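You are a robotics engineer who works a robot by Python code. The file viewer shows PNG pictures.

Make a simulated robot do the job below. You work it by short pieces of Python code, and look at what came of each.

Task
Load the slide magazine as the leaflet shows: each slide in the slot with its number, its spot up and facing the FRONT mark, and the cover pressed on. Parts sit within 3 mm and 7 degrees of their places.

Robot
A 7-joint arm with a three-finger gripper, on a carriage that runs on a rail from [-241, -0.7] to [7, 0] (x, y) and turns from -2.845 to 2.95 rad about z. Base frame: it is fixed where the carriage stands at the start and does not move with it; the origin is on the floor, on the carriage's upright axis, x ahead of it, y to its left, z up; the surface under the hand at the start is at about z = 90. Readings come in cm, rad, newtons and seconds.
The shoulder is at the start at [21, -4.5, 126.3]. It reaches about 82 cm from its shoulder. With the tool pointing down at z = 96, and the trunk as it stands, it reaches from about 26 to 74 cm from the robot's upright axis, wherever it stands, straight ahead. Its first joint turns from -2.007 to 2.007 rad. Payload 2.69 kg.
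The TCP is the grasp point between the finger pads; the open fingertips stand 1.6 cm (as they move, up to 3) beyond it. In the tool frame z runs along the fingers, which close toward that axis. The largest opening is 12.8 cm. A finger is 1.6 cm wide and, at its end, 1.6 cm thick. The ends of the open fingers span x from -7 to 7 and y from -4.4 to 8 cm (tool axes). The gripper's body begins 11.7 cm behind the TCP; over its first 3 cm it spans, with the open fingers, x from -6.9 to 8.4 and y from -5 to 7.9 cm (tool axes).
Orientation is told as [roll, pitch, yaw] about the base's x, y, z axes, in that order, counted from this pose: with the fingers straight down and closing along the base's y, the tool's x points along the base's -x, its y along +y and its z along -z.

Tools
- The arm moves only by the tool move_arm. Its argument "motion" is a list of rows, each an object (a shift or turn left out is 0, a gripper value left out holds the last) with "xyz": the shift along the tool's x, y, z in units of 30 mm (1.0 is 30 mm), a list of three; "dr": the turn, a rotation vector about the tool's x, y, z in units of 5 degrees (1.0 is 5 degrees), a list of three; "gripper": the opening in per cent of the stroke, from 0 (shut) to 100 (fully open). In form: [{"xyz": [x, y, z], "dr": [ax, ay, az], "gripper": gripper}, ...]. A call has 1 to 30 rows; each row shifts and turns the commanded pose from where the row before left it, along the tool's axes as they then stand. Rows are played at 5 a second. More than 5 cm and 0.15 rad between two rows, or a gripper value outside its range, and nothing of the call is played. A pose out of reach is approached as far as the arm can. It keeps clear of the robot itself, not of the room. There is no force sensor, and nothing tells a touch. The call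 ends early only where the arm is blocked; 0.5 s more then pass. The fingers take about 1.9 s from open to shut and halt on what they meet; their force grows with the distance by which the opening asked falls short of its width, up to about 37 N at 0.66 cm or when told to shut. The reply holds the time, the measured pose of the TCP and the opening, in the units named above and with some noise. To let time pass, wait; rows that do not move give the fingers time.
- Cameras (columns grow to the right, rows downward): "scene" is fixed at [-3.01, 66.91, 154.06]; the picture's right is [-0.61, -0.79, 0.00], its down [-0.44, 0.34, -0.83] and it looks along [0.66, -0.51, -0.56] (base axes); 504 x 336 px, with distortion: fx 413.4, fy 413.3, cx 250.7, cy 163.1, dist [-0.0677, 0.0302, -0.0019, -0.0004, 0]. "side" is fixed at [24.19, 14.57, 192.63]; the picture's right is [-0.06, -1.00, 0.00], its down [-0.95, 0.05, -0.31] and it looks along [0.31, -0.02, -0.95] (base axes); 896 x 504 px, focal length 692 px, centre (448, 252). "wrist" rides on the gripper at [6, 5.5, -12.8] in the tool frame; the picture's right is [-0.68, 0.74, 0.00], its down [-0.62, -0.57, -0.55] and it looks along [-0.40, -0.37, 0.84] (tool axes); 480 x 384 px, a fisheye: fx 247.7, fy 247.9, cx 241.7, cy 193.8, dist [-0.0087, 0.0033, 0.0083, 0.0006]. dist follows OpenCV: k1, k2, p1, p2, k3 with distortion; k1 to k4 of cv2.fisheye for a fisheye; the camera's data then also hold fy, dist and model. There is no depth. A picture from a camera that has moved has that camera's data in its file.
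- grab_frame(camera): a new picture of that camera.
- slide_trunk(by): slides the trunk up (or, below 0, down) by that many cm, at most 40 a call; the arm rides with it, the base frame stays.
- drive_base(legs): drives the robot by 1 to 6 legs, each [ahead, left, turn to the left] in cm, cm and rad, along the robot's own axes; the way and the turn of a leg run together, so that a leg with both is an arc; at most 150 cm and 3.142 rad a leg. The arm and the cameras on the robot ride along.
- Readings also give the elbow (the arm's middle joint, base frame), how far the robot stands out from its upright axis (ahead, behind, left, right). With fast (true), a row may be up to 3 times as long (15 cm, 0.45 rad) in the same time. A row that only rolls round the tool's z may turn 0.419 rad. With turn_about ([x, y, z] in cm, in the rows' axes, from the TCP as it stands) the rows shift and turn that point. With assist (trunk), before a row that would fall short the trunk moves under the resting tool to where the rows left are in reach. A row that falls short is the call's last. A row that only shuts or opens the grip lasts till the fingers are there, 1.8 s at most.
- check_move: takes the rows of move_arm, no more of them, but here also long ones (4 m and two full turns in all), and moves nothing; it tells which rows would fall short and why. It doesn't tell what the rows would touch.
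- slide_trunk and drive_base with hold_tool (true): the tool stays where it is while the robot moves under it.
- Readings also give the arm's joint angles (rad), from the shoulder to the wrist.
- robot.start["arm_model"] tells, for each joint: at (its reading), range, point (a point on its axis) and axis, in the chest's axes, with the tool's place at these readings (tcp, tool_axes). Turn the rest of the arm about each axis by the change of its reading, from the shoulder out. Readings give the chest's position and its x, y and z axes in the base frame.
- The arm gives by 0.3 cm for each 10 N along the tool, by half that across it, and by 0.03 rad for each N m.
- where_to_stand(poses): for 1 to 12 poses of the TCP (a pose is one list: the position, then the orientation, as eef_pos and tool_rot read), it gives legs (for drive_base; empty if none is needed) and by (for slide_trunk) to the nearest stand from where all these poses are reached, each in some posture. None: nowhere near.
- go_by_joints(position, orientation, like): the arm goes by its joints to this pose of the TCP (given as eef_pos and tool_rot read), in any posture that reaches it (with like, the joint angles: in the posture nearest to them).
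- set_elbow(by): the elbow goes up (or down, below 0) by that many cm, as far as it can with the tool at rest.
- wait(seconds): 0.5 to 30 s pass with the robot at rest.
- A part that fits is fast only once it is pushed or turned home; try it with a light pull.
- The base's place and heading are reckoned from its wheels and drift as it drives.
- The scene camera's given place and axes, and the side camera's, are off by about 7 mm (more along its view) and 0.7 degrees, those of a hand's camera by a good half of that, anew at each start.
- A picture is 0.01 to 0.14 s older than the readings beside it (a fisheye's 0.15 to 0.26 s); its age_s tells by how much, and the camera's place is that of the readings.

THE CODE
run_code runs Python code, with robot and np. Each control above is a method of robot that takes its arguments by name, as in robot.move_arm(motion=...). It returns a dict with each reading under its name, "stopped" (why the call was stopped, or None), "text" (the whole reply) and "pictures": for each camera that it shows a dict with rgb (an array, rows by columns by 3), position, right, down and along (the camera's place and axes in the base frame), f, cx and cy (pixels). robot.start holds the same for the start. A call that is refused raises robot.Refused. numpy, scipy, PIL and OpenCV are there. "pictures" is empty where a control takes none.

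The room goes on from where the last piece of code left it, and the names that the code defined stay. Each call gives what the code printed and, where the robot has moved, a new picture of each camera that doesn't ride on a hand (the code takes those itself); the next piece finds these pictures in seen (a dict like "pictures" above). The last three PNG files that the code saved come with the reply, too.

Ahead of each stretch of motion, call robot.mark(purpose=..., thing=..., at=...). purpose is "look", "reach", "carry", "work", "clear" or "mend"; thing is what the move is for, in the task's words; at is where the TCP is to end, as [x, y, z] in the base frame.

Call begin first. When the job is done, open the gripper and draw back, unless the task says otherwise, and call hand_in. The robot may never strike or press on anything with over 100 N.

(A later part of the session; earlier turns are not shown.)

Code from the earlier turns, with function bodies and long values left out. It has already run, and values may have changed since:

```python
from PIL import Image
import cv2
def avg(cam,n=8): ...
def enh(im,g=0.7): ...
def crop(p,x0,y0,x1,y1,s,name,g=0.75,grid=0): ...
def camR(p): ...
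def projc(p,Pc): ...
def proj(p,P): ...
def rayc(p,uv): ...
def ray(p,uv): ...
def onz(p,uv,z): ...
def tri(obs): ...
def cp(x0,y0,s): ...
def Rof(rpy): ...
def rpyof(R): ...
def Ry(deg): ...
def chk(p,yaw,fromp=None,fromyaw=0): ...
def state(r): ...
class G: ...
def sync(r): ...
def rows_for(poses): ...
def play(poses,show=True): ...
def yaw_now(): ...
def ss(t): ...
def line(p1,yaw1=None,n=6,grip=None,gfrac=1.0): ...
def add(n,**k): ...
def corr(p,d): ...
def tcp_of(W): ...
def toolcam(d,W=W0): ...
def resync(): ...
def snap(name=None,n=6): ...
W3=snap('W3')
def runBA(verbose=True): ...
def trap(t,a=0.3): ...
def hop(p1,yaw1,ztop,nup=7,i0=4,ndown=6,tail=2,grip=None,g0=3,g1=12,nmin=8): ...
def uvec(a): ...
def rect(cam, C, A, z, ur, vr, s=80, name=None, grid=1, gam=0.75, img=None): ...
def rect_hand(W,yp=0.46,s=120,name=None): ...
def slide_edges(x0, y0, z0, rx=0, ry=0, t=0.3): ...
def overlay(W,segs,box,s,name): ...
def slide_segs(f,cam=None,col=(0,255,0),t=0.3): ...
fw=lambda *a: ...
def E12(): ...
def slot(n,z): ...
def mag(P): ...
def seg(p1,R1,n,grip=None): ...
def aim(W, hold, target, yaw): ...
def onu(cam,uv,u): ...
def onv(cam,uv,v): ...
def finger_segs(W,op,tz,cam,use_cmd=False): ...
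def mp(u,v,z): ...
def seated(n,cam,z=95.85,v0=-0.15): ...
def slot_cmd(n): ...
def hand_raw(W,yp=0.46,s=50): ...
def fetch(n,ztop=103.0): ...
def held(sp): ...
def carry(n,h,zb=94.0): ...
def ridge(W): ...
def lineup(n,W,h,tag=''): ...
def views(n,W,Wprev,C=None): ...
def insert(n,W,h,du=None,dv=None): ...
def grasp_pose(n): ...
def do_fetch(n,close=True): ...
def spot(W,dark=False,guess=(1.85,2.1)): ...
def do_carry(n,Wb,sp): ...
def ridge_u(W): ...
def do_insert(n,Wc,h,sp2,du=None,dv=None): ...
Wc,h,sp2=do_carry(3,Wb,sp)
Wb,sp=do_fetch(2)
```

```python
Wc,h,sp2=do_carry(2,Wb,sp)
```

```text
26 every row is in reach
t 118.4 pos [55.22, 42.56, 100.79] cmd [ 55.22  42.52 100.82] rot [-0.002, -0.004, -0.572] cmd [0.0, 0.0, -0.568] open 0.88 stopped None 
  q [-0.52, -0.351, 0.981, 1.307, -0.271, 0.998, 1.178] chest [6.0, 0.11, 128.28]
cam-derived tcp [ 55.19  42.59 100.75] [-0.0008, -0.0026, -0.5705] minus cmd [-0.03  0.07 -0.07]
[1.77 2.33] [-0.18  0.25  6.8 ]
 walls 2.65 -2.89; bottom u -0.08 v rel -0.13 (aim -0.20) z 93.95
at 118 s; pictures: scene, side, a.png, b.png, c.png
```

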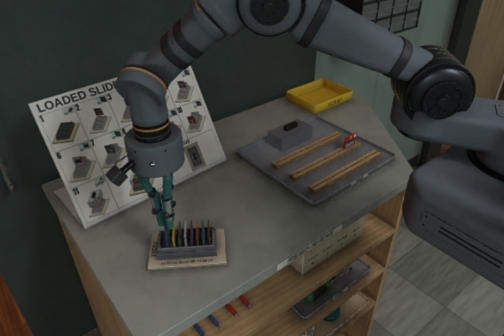

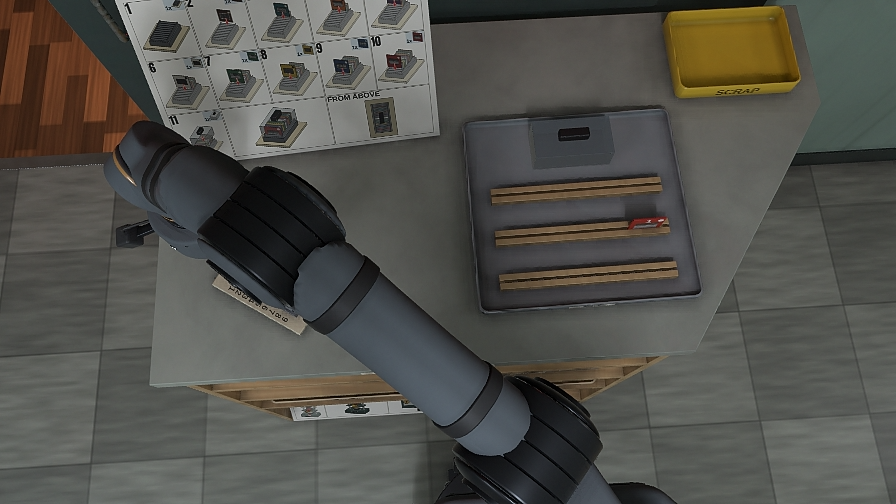

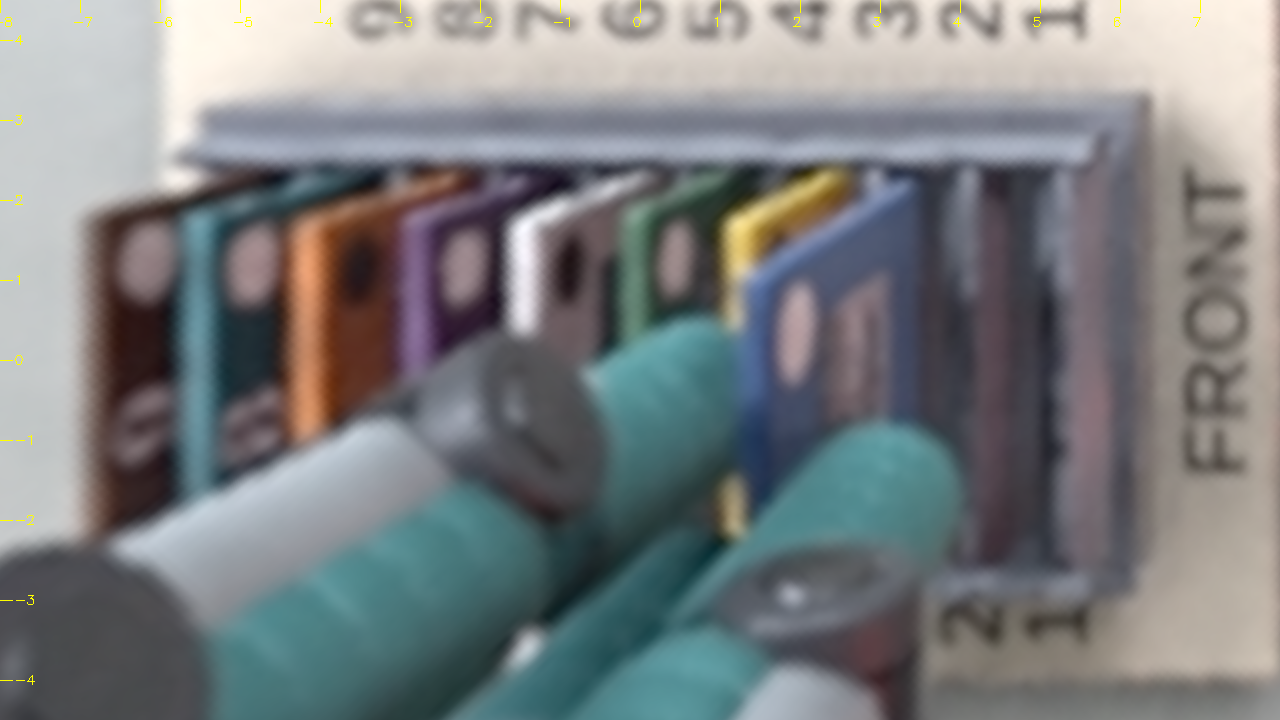

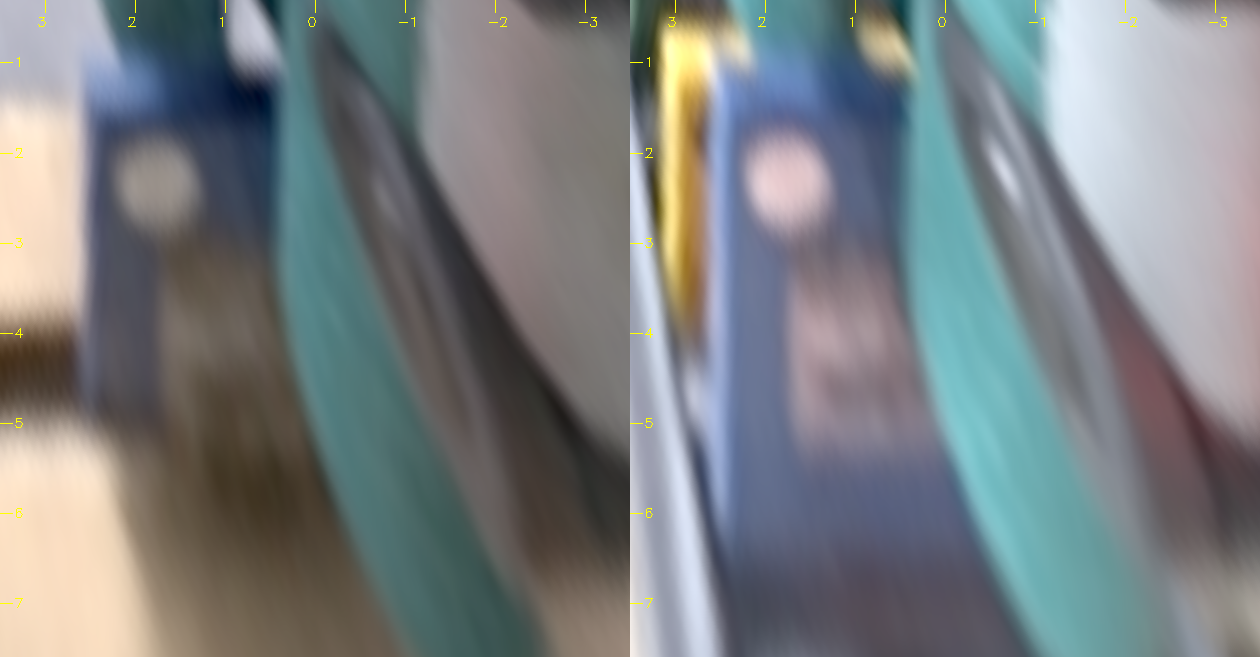

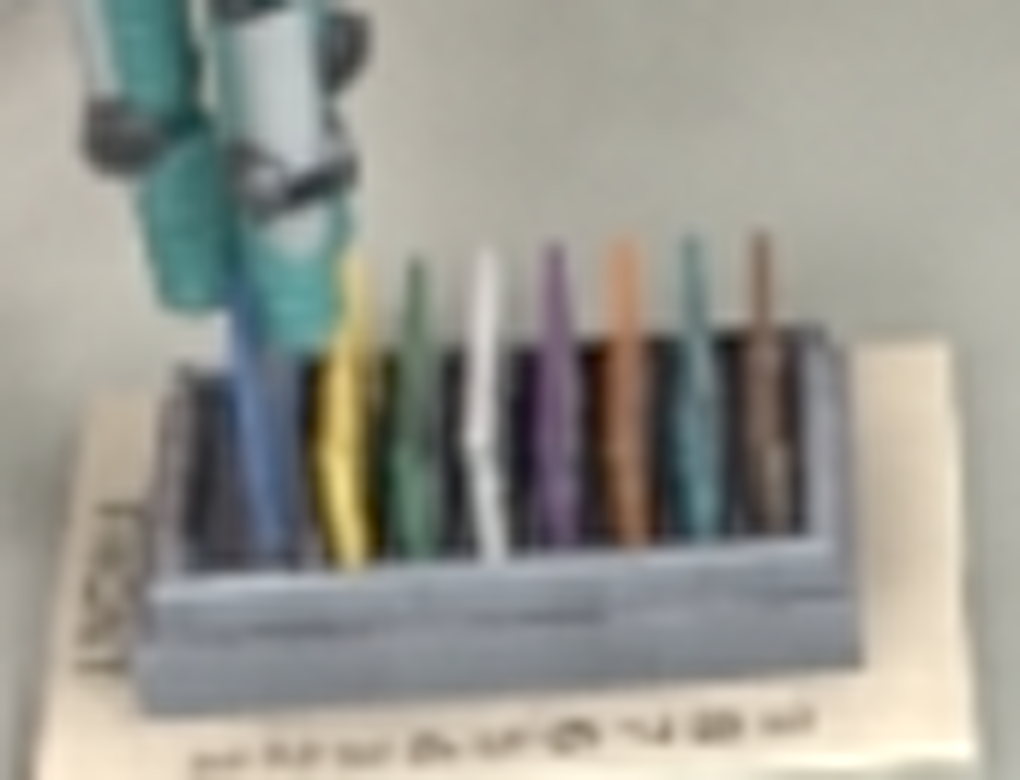

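```python
We=do_insert(2,Wc,h,sp2,du=0.04,dv=-0.04)
```

```text
correction u,v 0.04 -0.04
t 119.8 pos [55.32, 42.55, 99.25] cmd [55.27 42.53 99.28] rot [-0.003, -0.002, -0.572] cmd [0.0, 0.0, -0.568] open 0.88 stopped None 
  q [-0.52, -0.347, 1.018, 1.295, -0.262, 0.97, 1.183] chest [6.0, 0.1, 128.28]
cam-derived tcp [55.27 42.71 99.12] [-0.0033, -0.0013, -0.5704] minus cmd [-0.01  0.18 -0.16]
spot shift [-0.   -0.01]
 walls 2.78 -2.65; bottom u +0.05 v rel -0.31 (aim -0.20) z 92.31
t 120.5 pos [55.34, 42.7, 99.19] cmd [55.27 42.53 99.28] rot [-0.003, -0.004, -0.572] cmd [0.0, 0.0, -0.568] open 1.61 stopped None 
  q [-0.52, -0.347, 1.021, 1.295, -0.262, 0.969, 1.185] chest [5.99, 0.09, 128.28]
cam-derived tcp [55.3  42.59 99.1 ] [-0.0034, -0.0011, -0.5694] minus cmd [ 0.03  0.06 -0.18]
at 121 s; pictures: scene, side, a.png, b.png
```

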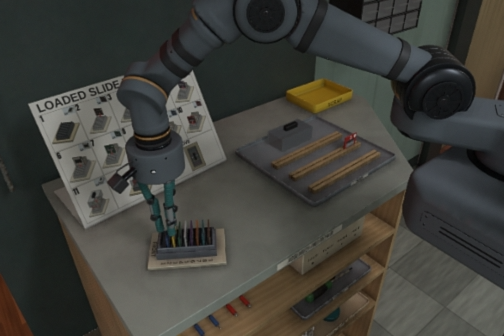

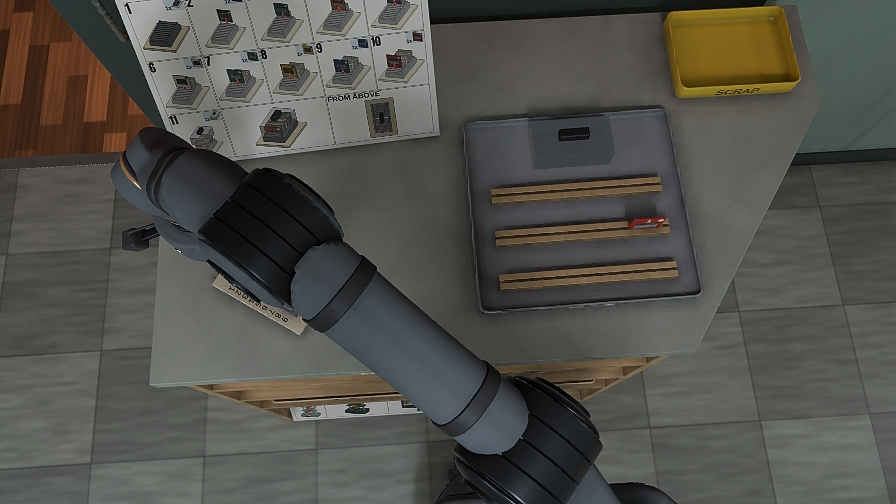

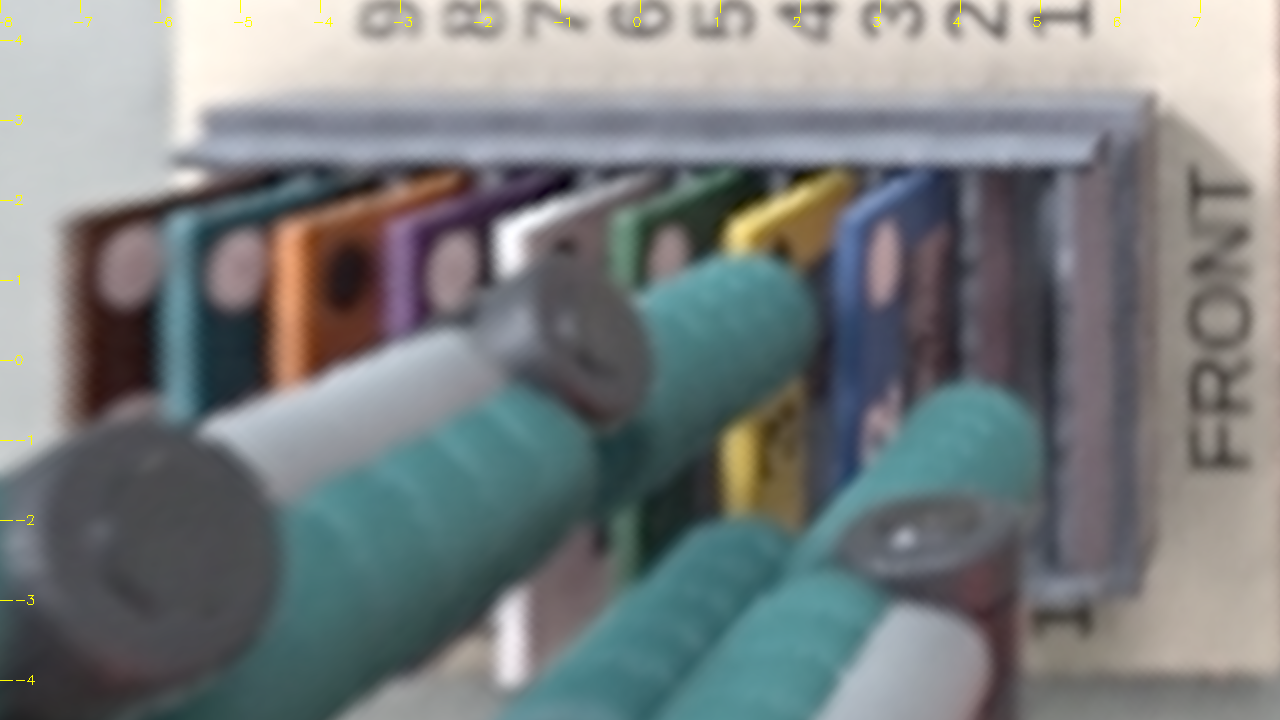

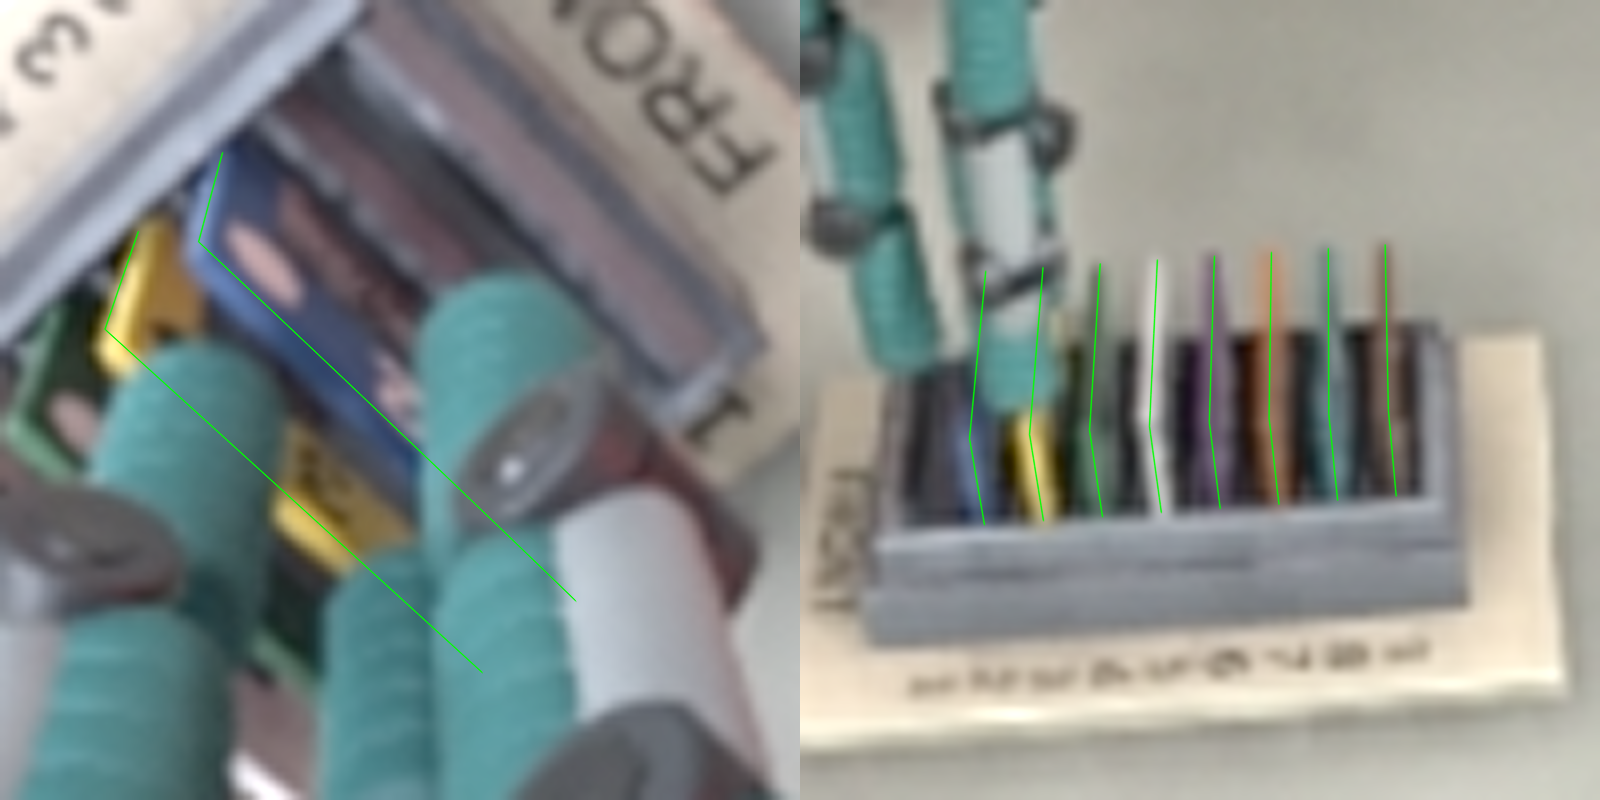

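```python
Wb,sp=do_fetch(1); WR=Wb
```

```text
27 every row is in reach
t 126.3 pos [58.71, -17.15, 97.1] cmd [ 58.64 -17.33  97.12] rot [0.002, -0.003, 1.593] cmd [0.0, 0.0, 1.591] open 3.07 stopped None 
  q [0.689, -0.485, 0.817, 1.939, -0.11, 0.449, -1.913] chest [5.99, 0.1, 128.28]
cam-derived tcp [ 58.58 -17.25  97.28] [0.0015, 0.0005, 1.5912] minus cmd [-0.06  0.08  0.16]
spot before closing [1.86 2.74]
t 127.2 pos [58.71, -17.16, 97.09] cmd [ 58.64 -17.33  97.12] rot [0.002, -0.001, 1.589] cmd [0.0, 0.0, 1.591] open 0.88 stopped None 
  q [0.691, -0.485, 0.817, 1.939, -0.11, 0.449, -1.913] chest [6.0, 0.1, 128.28]
cam-derived tcp [ 58.58 -17.25  97.27] [0.0014, 0.0004, 1.5911] minus cmd [-0.06  0.08  0.15]
spot held [1.91 2.42] [-0.04  0.25  6.89]
at 127 s; pictures: scene, side, a.png, b.png
```

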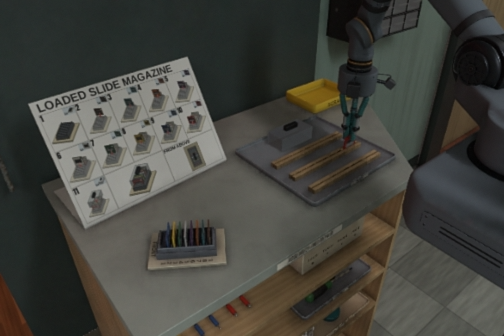

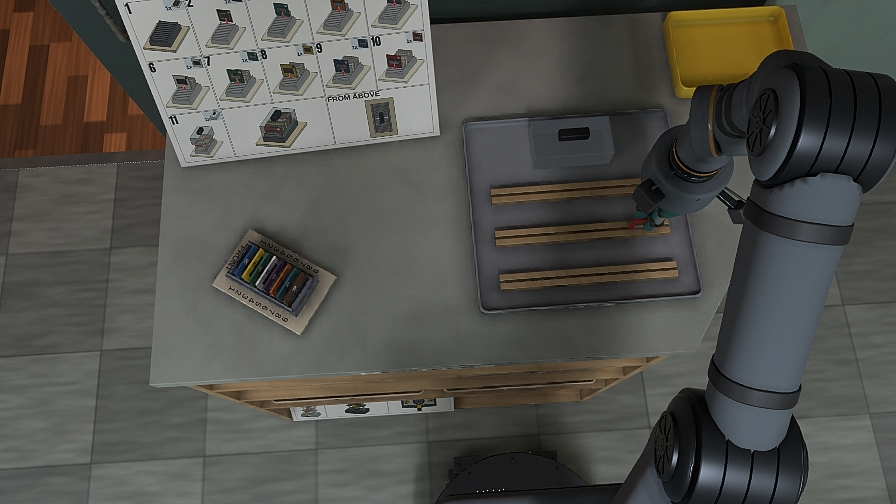

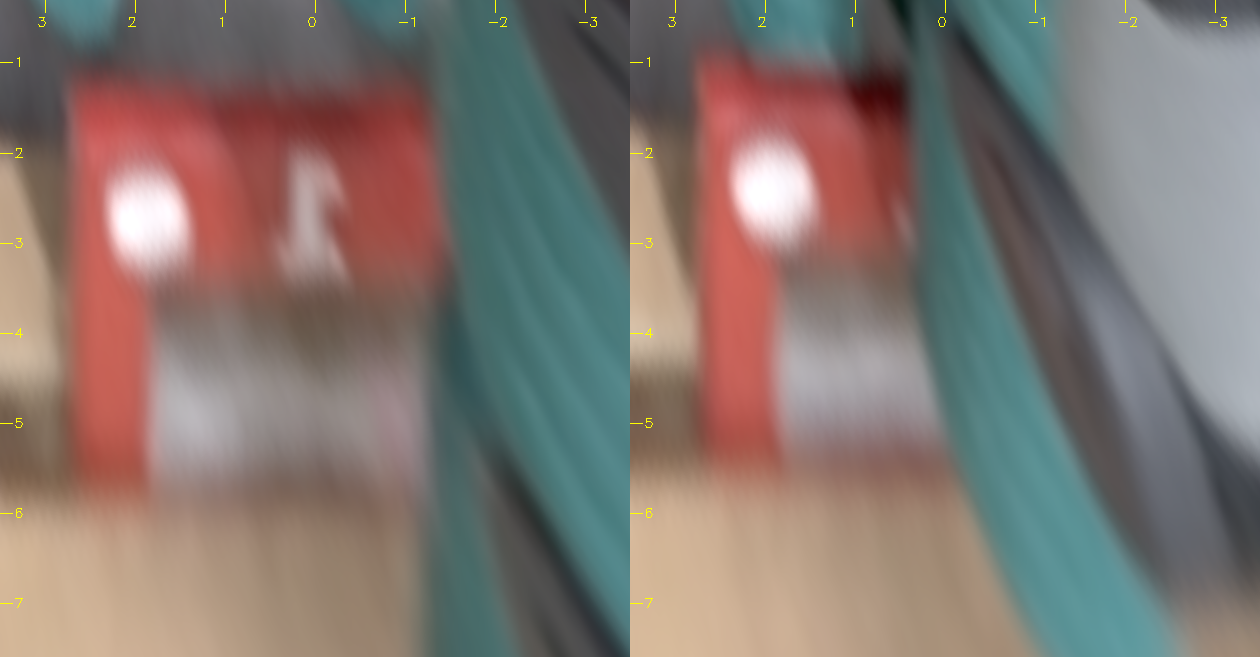

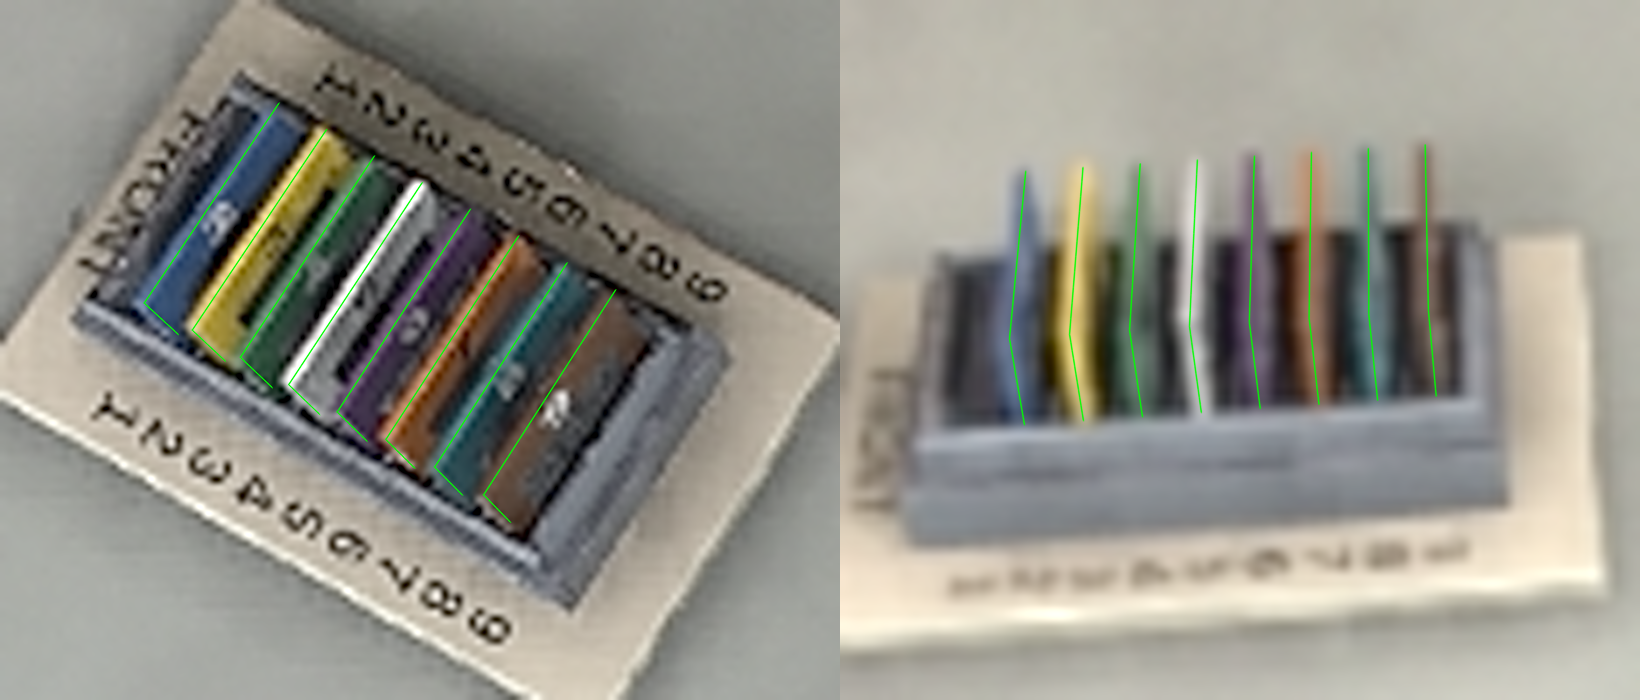

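```python
Wc,h,sp2=do_carry(1,Wb,sp)
```

```text
28 every row is in reach
t 133.1 pos [56.1, 43.44, 100.71] cmd [ 55.99  43.45 100.89] rot [0.003, 0.001, -0.565] cmd [0.0, 0.0, -0.568] open 0.88 stopped None 
  q [-0.565, -0.283, 1.012, 1.232, -0.278, 1.045, 1.133] chest [6.0, 0.11, 128.29]
cam-derived tcp [ 55.92  43.64 100.73] [0.0026, 0.0036, -0.5648] minus cmd [-0.08  0.19 -0.16]
[1.92 2.37] [-0.03  0.25  6.84]
 walls 2.88 -2.93; bottom u +0.02 v rel -0.08 (aim -0.20) z 93.89
at 133 s; pictures: scene, side, a.png, b.png, c.png
```

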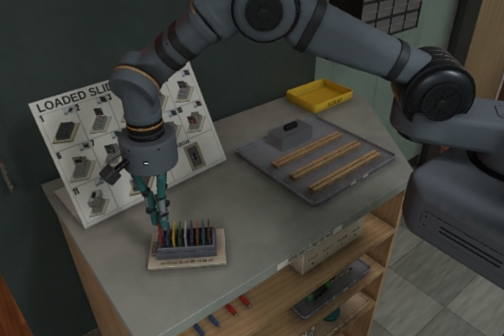

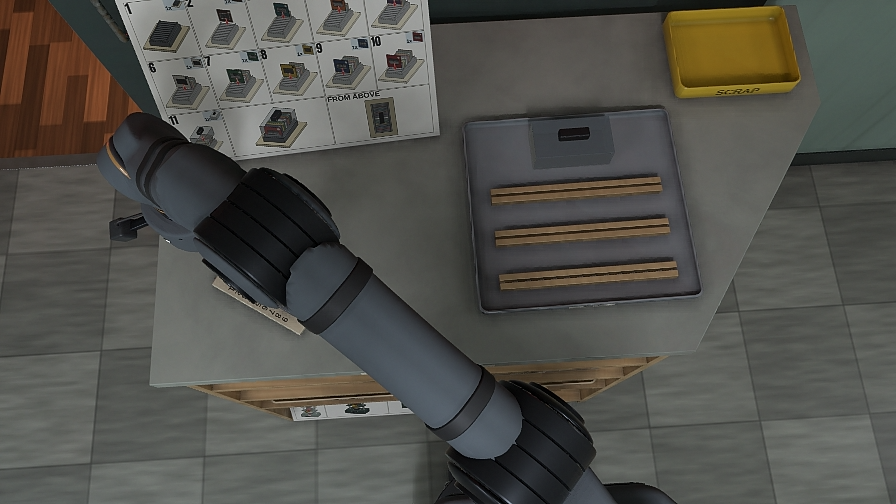

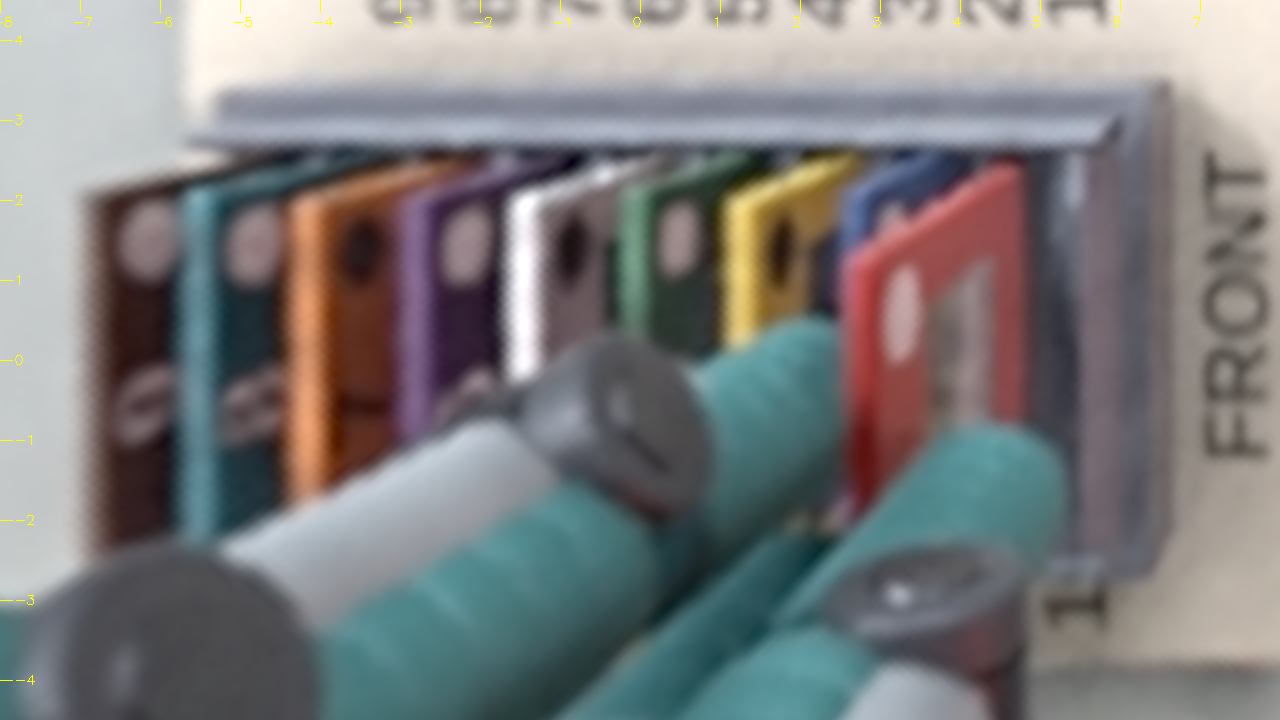

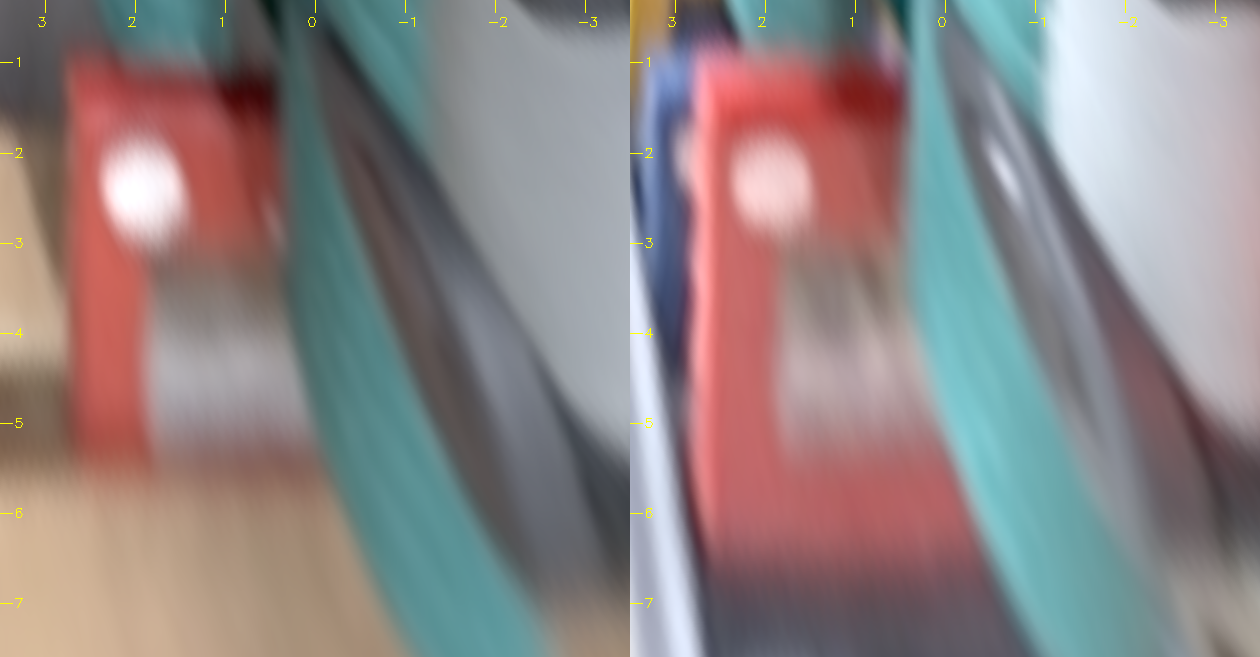

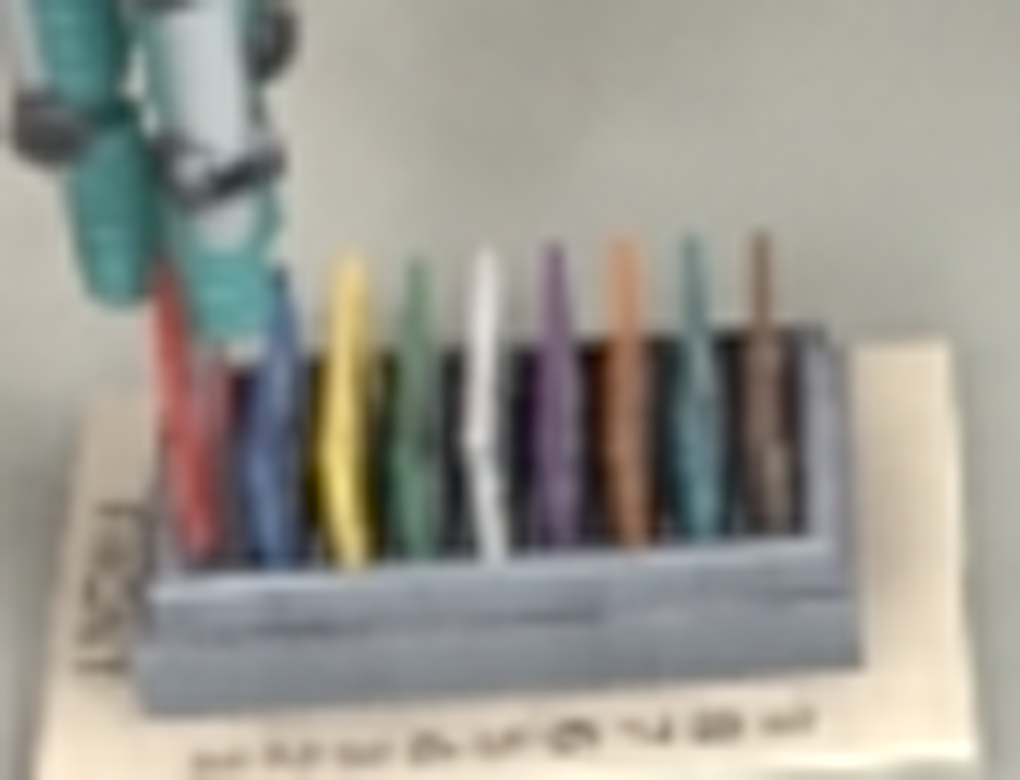

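```python
We=do_insert(1,Wc,h,sp2,du=0.02,dv=0.04); WL=We
```

```text
correction u,v 0.02 0.04
t 134.7 pos [55.98, 43.61, 99.26] cmd [55.97 43.49 99.28] rot [0.0, 0.0, -0.566] cmd [0.0, 0.0, -0.568] open 0.88 stopped None 
  q [-0.567, -0.284, 1.045, 1.234, -0.269, 1.005, 1.15] chest [6.01, 0.08, 128.29]
cam-derived tcp [55.96 43.59 99.24] [0.003, 0.0003, -0.5638] minus cmd [-0.01  0.11 -0.04]
spot shift [-0. -0.]
 walls 2.71 -2.43; bottom u +0.01 v rel -0.33 (aim -0.20) z 92.40
t 135.4 pos [55.93, 43.62, 99.16] cmd [55.97 43.49 99.28] rot [0.0, 0.0, -0.566] cmd [0.0, 0.0, -0.568] open 1.63 stopped None 
  q [-0.569, -0.286, 1.045, 1.234, -0.269, 1.004, 1.152] chest [6.01, 0.08, 128.28]
cam-derived tcp [55.88 43.67 99.15] [0.0037, -0.0008, -0.5642] minus cmd [-0.09  0.19 -0.13]
at 136 s; pictures: scene, side, a.png, b.png
```

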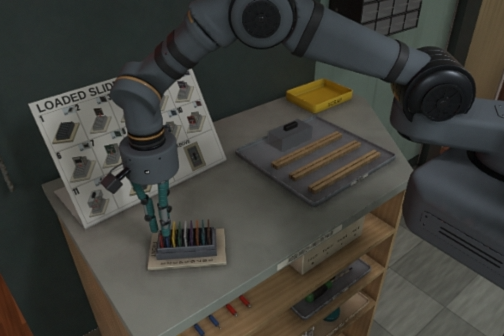

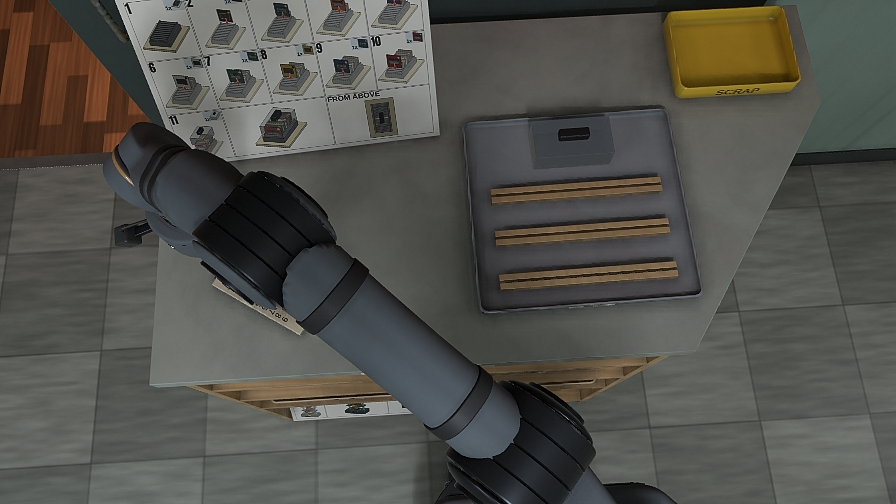

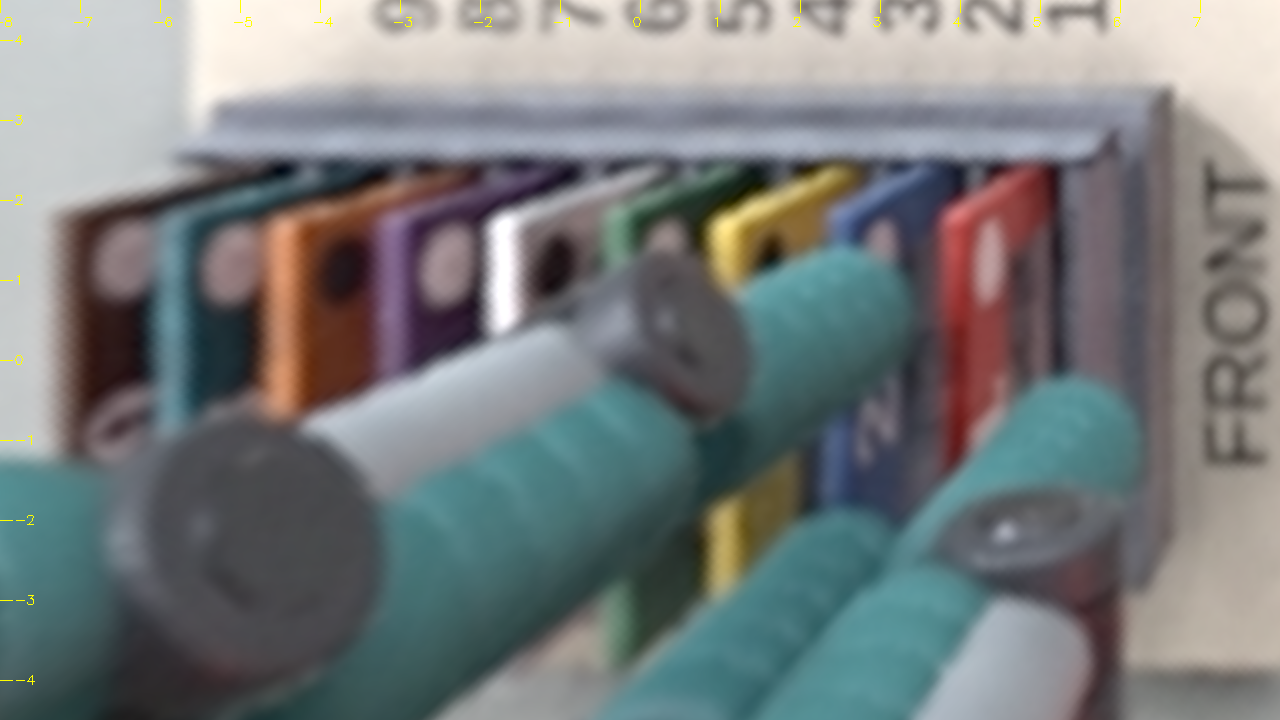

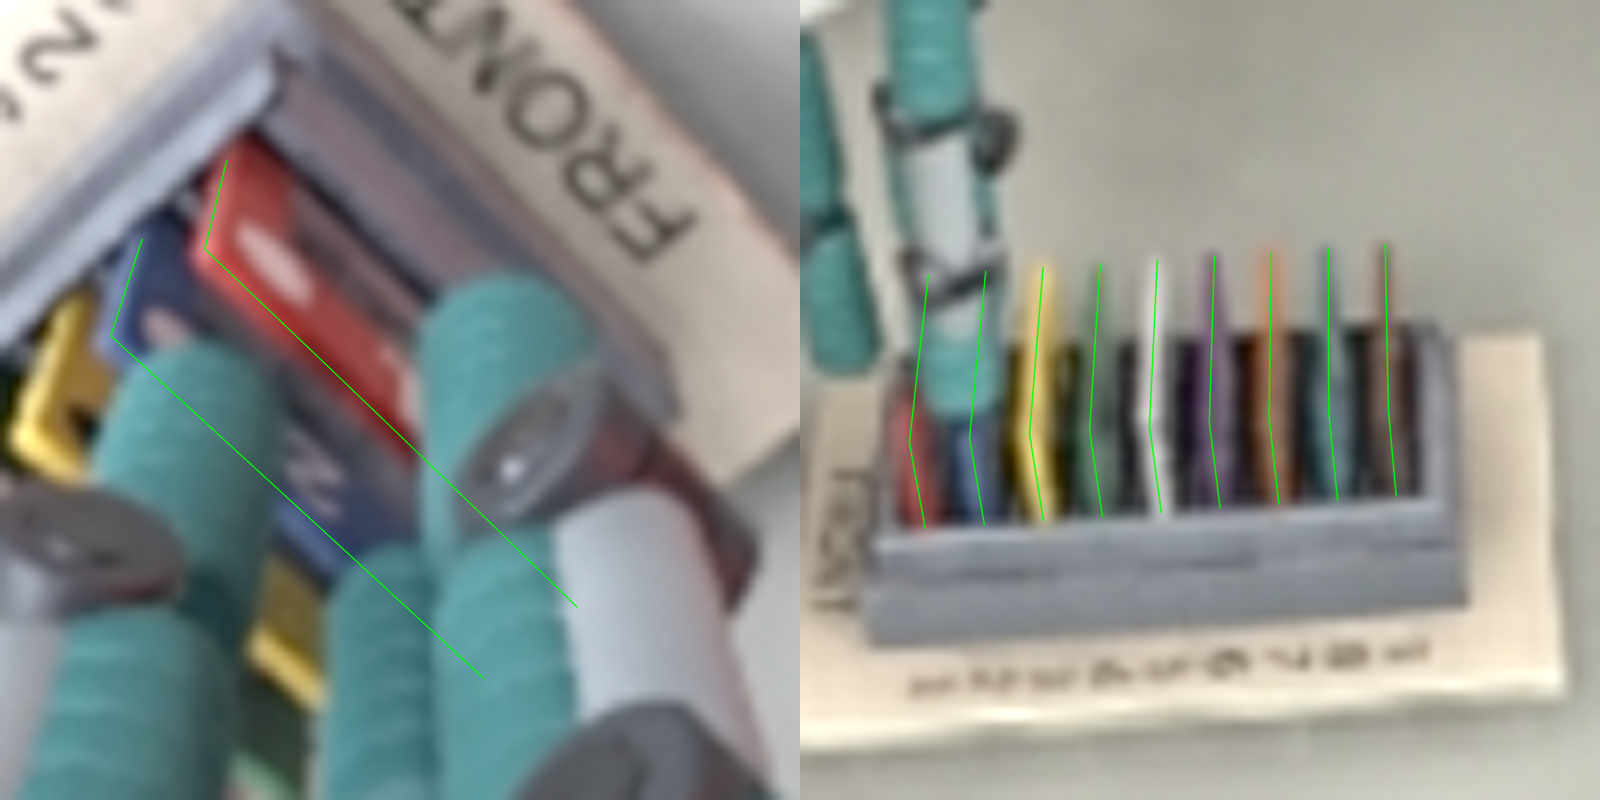

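```python
SE,_=avg('side',8); CE,_=avg('scene',8)
def hp(W,box,s,name,lo=1,hi=99.5):
    x0,y0,x1,y1=box; c=cv2.resize(W['f32'][y0:y1,x0:x1],None,fx=s,fy=s,interpolation=cv2.INTER_CUBIC)
    a,b=np.percentile(c,[lo,hi]); c=(np.clip((c-a)/(b-a),0,1)*255).astype(np.uint8)
    if name: Image.fromarray(c).save(name)
    return c
hp(SE,(520,105,625,180),12,'a.png'); hp(CE,(260,112,320,156),20,'b.png')
_=hp(W3,(80,160,220,290),9,'c.png',lo=8)
```

```text
at 136 s; pictures: a.png, b.png, c.png
```

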